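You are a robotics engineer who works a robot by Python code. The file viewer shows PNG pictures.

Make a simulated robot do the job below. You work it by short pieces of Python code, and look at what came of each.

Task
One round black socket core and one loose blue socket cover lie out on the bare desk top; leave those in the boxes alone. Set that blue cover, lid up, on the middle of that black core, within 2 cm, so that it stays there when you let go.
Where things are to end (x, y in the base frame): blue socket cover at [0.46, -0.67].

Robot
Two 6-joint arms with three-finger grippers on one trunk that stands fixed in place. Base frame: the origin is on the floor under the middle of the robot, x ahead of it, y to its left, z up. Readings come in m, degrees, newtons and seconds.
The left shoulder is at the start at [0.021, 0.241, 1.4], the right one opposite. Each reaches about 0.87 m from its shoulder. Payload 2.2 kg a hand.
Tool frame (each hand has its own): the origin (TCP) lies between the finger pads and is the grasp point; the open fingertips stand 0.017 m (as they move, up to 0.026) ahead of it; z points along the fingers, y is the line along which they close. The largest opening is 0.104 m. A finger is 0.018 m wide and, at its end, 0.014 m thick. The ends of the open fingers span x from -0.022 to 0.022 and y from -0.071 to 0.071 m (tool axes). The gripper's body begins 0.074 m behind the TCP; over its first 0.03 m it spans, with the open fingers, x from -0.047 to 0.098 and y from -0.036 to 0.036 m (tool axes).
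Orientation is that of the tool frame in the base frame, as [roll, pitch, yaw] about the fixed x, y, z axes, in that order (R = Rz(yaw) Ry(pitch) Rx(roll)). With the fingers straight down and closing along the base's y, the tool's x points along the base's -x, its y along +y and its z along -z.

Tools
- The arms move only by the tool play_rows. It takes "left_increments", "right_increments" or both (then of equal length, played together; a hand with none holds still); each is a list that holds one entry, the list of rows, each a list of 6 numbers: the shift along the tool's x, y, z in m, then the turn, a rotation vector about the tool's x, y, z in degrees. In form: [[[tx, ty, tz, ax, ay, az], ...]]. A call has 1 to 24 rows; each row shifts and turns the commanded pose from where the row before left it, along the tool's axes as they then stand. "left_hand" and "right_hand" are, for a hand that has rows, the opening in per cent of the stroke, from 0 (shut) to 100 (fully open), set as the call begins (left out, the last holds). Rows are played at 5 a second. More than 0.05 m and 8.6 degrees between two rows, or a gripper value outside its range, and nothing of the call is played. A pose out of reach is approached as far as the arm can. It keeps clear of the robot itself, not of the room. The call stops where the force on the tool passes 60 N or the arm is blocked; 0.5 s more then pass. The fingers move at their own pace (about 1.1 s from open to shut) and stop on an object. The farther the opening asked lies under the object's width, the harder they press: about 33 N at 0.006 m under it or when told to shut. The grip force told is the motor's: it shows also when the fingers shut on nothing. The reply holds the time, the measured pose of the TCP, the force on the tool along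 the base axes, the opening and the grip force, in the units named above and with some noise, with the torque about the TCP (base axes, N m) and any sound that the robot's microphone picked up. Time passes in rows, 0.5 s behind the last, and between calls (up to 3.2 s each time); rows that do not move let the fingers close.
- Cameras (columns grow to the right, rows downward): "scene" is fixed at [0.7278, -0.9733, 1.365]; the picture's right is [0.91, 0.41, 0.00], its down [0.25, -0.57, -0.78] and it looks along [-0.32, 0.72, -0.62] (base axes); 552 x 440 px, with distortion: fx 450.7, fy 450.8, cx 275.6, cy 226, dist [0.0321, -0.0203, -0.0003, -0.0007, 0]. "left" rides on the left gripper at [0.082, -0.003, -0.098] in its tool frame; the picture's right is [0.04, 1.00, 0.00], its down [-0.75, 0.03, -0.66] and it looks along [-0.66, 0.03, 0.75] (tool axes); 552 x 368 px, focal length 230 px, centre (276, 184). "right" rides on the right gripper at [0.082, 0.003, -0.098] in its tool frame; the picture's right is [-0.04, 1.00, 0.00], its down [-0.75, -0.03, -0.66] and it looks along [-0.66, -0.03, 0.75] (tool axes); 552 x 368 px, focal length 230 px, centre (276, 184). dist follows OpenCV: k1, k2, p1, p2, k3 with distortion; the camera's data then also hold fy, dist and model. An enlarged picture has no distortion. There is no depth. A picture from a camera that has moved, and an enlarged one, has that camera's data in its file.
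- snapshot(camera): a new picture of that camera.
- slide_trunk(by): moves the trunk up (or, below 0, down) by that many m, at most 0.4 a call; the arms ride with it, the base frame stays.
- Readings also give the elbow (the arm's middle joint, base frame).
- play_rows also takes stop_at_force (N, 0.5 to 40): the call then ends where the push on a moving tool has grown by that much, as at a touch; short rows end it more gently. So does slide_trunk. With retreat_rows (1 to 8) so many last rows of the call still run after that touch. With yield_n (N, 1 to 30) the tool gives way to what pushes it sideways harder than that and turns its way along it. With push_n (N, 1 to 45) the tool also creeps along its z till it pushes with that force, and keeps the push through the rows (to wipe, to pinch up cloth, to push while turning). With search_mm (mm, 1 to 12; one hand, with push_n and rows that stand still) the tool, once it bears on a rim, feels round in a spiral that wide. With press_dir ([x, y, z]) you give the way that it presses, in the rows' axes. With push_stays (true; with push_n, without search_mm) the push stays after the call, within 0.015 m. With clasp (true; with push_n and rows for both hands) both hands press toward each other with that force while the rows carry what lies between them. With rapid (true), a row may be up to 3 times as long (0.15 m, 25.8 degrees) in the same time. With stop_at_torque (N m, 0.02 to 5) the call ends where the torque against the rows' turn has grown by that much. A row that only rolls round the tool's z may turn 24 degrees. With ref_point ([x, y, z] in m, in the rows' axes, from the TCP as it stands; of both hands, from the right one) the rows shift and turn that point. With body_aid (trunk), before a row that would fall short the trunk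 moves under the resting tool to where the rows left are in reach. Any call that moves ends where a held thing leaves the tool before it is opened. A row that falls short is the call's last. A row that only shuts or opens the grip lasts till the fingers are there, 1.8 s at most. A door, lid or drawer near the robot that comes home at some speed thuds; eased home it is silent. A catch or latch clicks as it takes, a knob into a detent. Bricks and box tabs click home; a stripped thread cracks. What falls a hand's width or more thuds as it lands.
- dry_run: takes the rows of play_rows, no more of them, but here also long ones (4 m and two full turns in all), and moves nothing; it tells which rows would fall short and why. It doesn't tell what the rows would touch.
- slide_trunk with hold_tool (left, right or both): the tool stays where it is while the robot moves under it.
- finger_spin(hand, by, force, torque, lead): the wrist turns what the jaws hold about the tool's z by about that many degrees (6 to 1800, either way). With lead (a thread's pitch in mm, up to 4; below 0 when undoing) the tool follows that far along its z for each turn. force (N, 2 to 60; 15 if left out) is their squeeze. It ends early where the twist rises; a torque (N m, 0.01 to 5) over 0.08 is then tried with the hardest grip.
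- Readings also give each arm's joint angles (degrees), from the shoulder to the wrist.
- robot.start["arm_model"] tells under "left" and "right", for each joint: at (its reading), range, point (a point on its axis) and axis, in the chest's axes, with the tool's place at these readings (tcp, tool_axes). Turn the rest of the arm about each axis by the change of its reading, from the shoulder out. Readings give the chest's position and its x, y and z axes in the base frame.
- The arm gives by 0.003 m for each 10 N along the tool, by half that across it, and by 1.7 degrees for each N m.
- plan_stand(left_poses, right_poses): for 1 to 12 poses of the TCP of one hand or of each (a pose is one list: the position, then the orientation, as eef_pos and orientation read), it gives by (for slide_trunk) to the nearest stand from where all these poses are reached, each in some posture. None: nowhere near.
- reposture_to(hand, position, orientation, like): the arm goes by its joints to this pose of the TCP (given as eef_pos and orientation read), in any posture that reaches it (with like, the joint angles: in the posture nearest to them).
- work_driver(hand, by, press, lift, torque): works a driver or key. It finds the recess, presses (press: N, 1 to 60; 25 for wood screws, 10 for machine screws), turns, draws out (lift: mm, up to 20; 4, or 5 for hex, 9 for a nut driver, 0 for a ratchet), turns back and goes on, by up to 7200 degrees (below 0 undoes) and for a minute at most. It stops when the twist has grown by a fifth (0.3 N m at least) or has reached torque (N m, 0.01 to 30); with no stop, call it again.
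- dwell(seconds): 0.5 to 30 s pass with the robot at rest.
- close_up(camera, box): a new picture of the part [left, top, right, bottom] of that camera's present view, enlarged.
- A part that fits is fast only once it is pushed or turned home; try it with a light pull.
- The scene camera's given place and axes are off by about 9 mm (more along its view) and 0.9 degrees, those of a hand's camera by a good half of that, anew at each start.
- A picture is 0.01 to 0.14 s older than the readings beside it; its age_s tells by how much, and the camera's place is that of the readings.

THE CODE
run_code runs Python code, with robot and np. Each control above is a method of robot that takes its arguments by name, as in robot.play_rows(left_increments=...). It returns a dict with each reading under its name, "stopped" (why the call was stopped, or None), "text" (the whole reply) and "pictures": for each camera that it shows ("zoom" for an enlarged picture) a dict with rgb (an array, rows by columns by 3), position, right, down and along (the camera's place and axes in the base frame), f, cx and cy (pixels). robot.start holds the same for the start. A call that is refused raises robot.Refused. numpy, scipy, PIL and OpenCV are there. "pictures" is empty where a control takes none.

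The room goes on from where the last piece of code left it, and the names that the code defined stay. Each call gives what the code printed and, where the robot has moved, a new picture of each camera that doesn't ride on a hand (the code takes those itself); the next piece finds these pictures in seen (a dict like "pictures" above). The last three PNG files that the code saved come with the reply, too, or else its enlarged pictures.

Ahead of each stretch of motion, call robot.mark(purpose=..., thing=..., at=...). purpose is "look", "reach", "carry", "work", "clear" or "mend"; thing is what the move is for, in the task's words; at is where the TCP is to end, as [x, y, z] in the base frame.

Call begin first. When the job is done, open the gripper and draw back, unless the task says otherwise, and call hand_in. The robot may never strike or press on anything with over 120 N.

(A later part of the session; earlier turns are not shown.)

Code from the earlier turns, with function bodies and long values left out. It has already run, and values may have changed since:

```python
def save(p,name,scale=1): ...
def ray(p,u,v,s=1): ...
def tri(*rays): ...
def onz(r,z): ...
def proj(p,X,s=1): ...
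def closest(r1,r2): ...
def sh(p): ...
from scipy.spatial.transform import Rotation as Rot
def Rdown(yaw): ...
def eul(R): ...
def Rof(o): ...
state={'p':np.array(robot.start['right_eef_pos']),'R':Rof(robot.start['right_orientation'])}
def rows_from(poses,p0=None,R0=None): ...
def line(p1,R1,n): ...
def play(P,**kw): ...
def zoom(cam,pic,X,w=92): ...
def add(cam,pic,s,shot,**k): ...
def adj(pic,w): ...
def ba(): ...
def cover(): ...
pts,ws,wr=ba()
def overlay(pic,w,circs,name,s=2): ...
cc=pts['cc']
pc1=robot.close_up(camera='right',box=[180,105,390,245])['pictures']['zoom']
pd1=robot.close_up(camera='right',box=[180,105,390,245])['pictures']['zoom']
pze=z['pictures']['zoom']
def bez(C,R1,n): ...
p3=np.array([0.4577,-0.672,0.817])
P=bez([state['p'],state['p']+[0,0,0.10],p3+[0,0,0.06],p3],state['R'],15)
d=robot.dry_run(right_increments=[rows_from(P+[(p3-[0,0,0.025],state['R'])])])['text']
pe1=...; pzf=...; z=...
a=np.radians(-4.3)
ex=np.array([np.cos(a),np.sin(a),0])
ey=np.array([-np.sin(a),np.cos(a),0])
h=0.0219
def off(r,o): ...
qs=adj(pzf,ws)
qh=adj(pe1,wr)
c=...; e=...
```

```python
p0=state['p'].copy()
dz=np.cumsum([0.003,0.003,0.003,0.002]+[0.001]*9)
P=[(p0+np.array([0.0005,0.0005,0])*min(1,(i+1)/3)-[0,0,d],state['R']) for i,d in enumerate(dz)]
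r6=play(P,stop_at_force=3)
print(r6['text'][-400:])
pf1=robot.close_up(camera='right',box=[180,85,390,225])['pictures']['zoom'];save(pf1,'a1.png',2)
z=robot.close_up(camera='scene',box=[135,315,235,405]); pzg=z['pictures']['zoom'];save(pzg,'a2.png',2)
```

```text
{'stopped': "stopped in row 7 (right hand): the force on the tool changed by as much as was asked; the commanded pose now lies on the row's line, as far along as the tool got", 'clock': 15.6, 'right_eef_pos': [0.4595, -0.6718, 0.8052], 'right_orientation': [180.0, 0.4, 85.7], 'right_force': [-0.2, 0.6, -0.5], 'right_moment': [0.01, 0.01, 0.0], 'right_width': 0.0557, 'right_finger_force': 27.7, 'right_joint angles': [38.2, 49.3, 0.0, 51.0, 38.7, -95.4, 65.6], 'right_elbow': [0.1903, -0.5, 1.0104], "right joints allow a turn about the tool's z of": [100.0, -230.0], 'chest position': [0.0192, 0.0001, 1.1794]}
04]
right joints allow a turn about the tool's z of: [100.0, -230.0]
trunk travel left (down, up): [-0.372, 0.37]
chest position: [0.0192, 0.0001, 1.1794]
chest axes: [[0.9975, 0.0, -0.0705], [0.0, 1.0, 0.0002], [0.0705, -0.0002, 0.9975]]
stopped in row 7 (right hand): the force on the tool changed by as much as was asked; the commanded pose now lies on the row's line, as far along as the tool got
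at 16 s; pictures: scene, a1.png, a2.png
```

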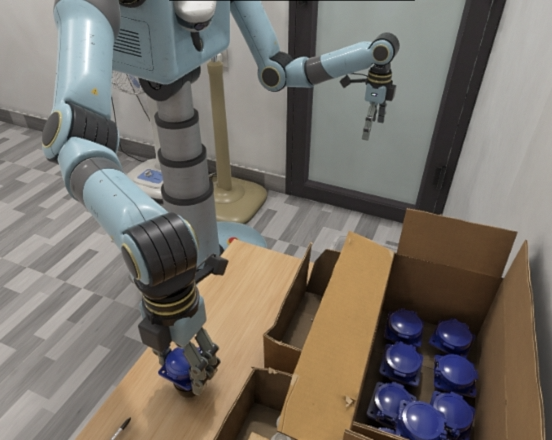

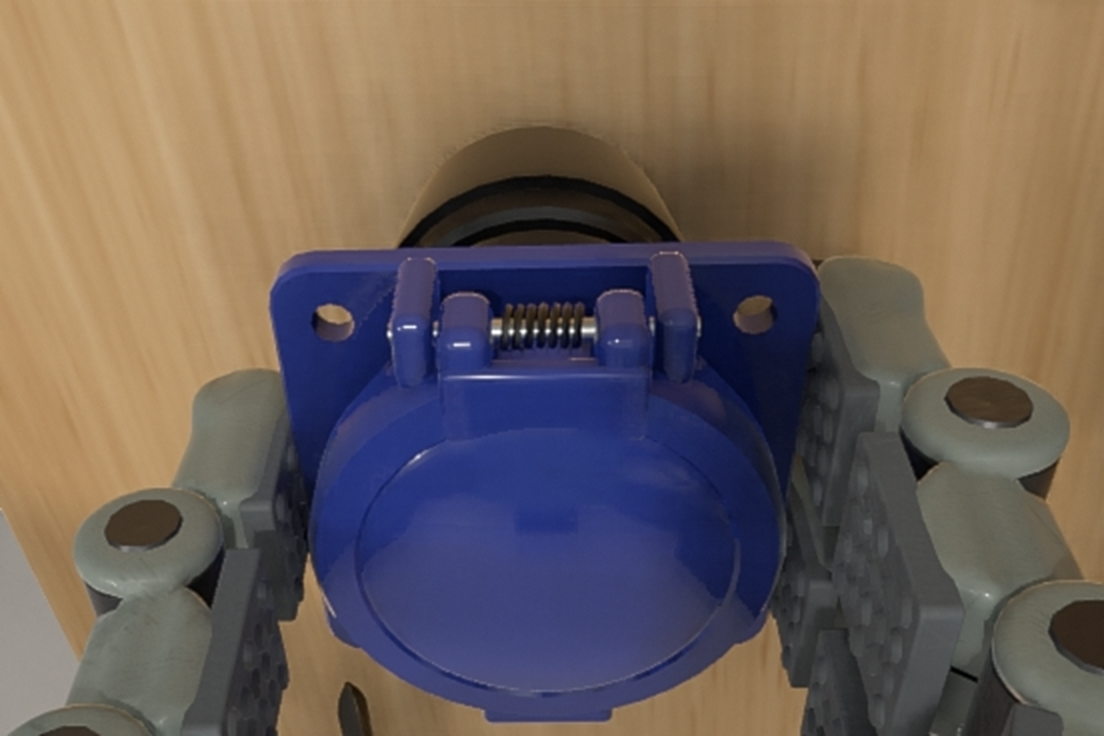

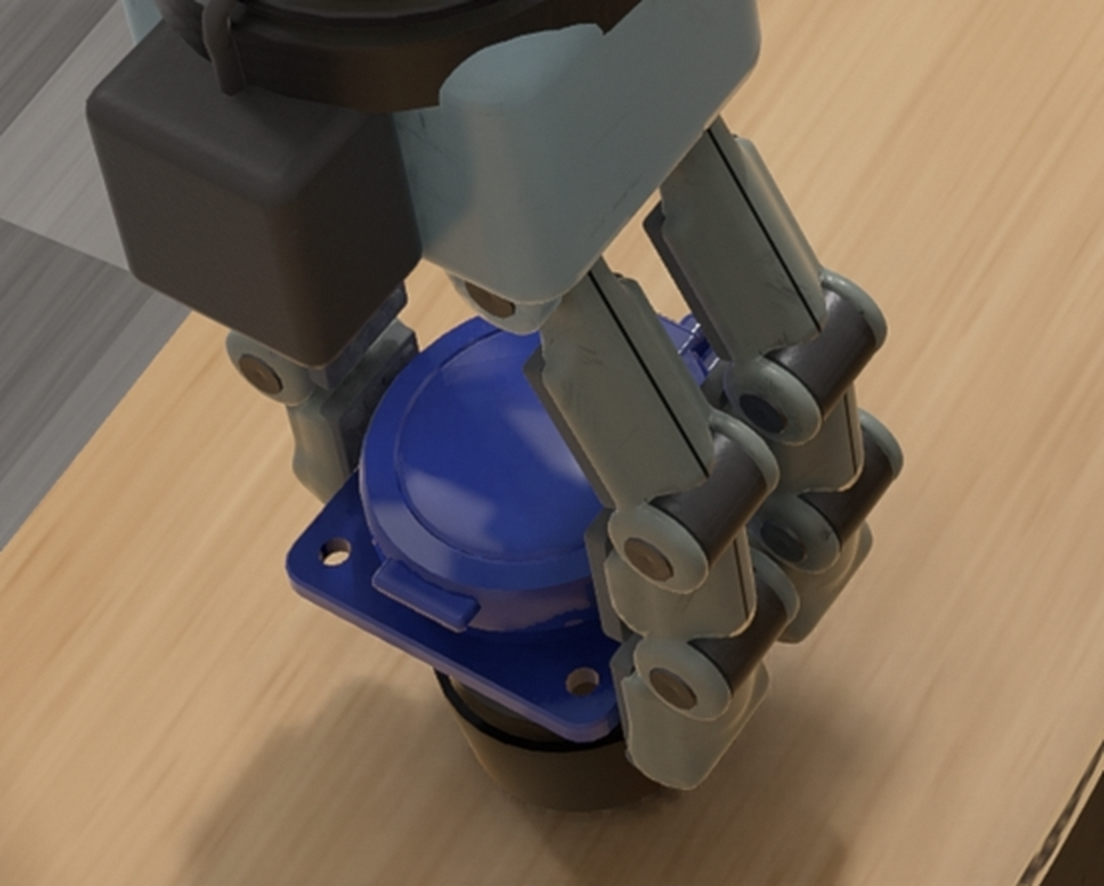

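```python
state['p']=np.array(r6['right_eef_pos'])
pend=np.array([0.43,-0.63,0.93])
P=bez([state['p'],state['p']+[0,0,0.06],state['p']+[0,0,0.10],pend],state['R'],9)
d=robot.dry_run(right_increments=[rows_from(P)])['text'];print(d)
if 'every row' in d:
    robot.mark(purpose='clear',thing='blue socket cover',at=pend.tolist())
    r7=play([(state['p'],state['R'])],right_hand=80)
    if r7['right_width']>0.07:
        r8=play(P);print(r8['text'][-200:])
    s=robot.snapshot(camera='right');pg0=s['pictures']['right'];save(pg0,'a0.png',2)
    pg1=zoom('right',pg0,[0.458,-0.671,0.785],130);save(pg1,'a1.png',2)
    z=robot.close_up(camera='scene',box=[135,320,235,410]); pzi=z['pictures']['zoom'];save(pzi,'a2.png',2)
```

```text
every row is in reach
{'stopped': None, 'clock': 16.3, 'right_eef_pos': [0.4588, -0.6731, 0.8046], 'right_orientation': [180.0, 0.4, 85.7], 'right_force': [0.4, -0.2, -0.4], 'right_mean force': [-0.01, -0.09, -0.24], 'right_moment': [0.01, 0.02, 0.0], 'right_width': 0.0832, 'right_finger_force': 0.1, 'right_joint angles': [38.0, 49.4, 0.0, 51.1, 38.8, -95.3, 65.6], 'right_elbow': [0.1876, -0.502, 1.0074], "right joints allow a turn about the tool's z of": [100.0, -230.0], 'chest position': [0.0192, 0.0002, 1.1794]}
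{'stopped': None, 'clock': 18.6, 'right_eef_pos': [0.4273, -0.6296, 0.9305], 'right_orientation': [180.0, 0.5, 85.7], 'right_force': [-0.4, 0.1, -0.2], 'right_moment': [-0.02, 0.02, -0.01], 'right_width': 0.0832, 'right_finger_force': 0.0, 'right_joint angles': [29.8, 62.5, 0.0, 78.5, 57.7, -110.0, 83.2], 'right_elbow': [0.1348, -0.5427, 1.0517], "right joints allow a turn about the tool's z of": [90.0, -250.0], 'chest position': [0.0193, 0.0001, 1.1794]}
he tool's z of: [90.0, -250.0]
trunk travel left (down, up): [-0.372, 0.37]
chest position: [0.0193, 0.0001, 1.1794]
chest axes: [[0.9975, 0.0, -0.0706], [0.0, 1.0, 0.0002], [0.0706, -0.0002, 0.9975]]
at 19 s; pictures: scene, a0.png, a1.png, a2.png
```

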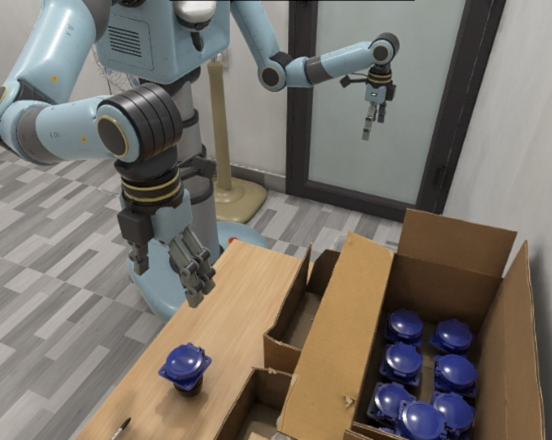

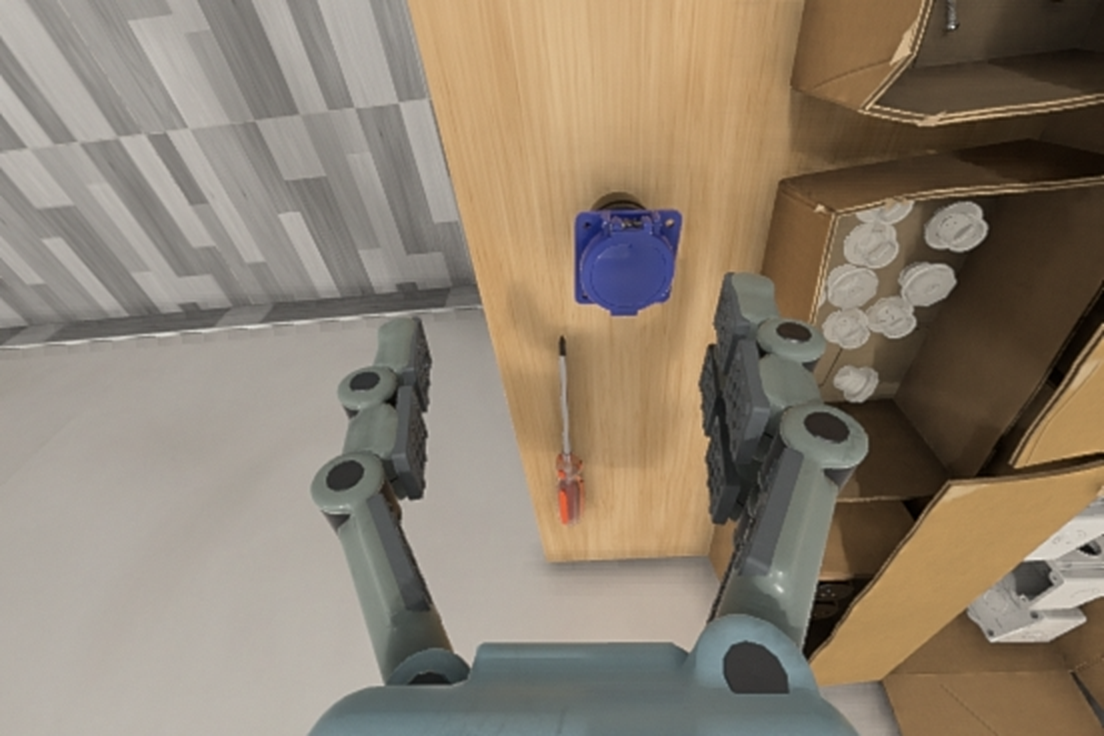

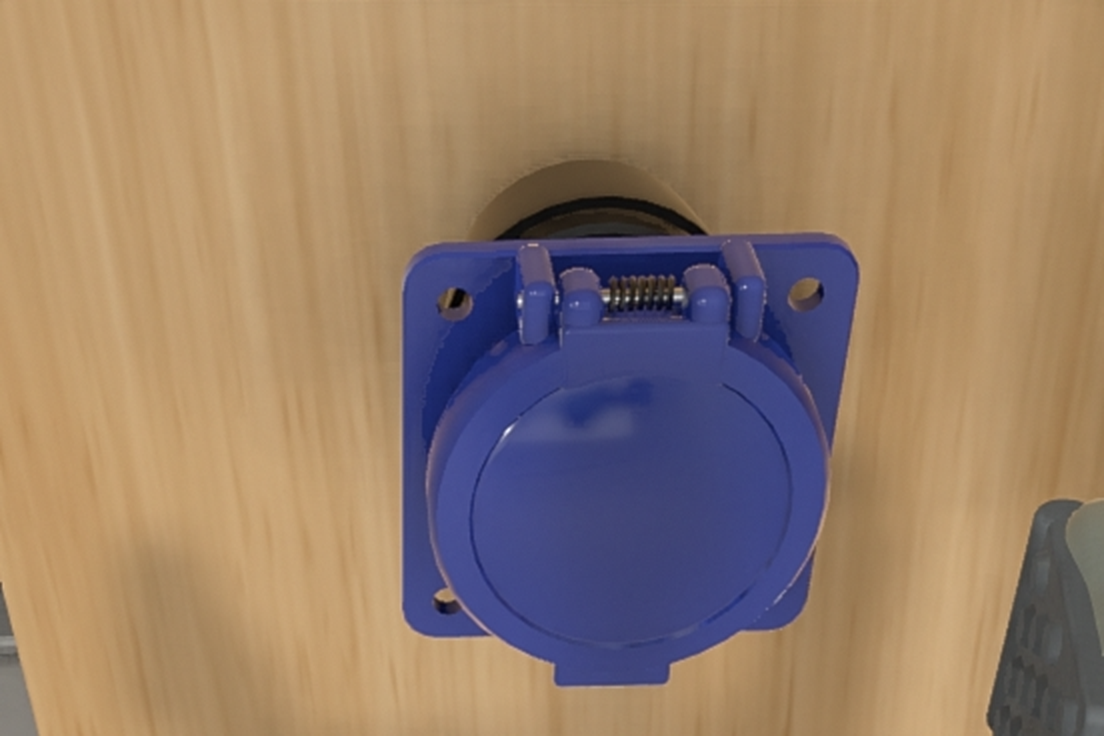

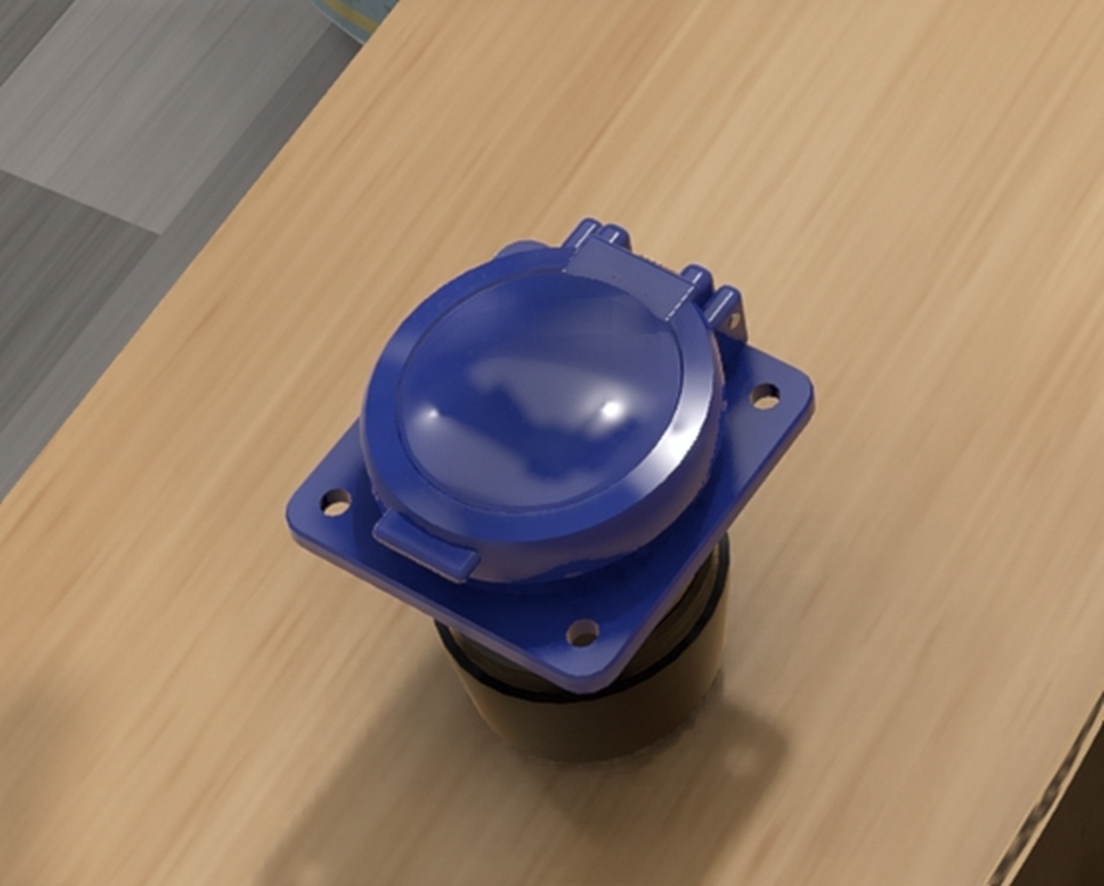

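```python
qs=adj(pzi,ws);qh=adj(pg1,wr)
c,e=tri(off(ray(qs,335,502,2),-h*ex-h*ey),off(ray(qs,582,632,2),h*ex-h*ey),off(ray(qs,765,396,2),h*ex+h*ey),off(ray(qh,454,304,2),-h*ex+h*ey),off(ray(qh,805,295,2),h*ex+h*ey))
print('cover',c,e,'offset from core',np.linalg.norm((c-cc)[:2]))
```

```text
cover [ 0.4581 -0.6724  0.795 ] [0.0011, 0.0012, 0.0006, 0.0016, 0.0013] offset from core 0.0011016906449103758
at 19 s; pictures: none, as the robot has not moved
```

Request:
hand_in()

```text
Handed in.
```

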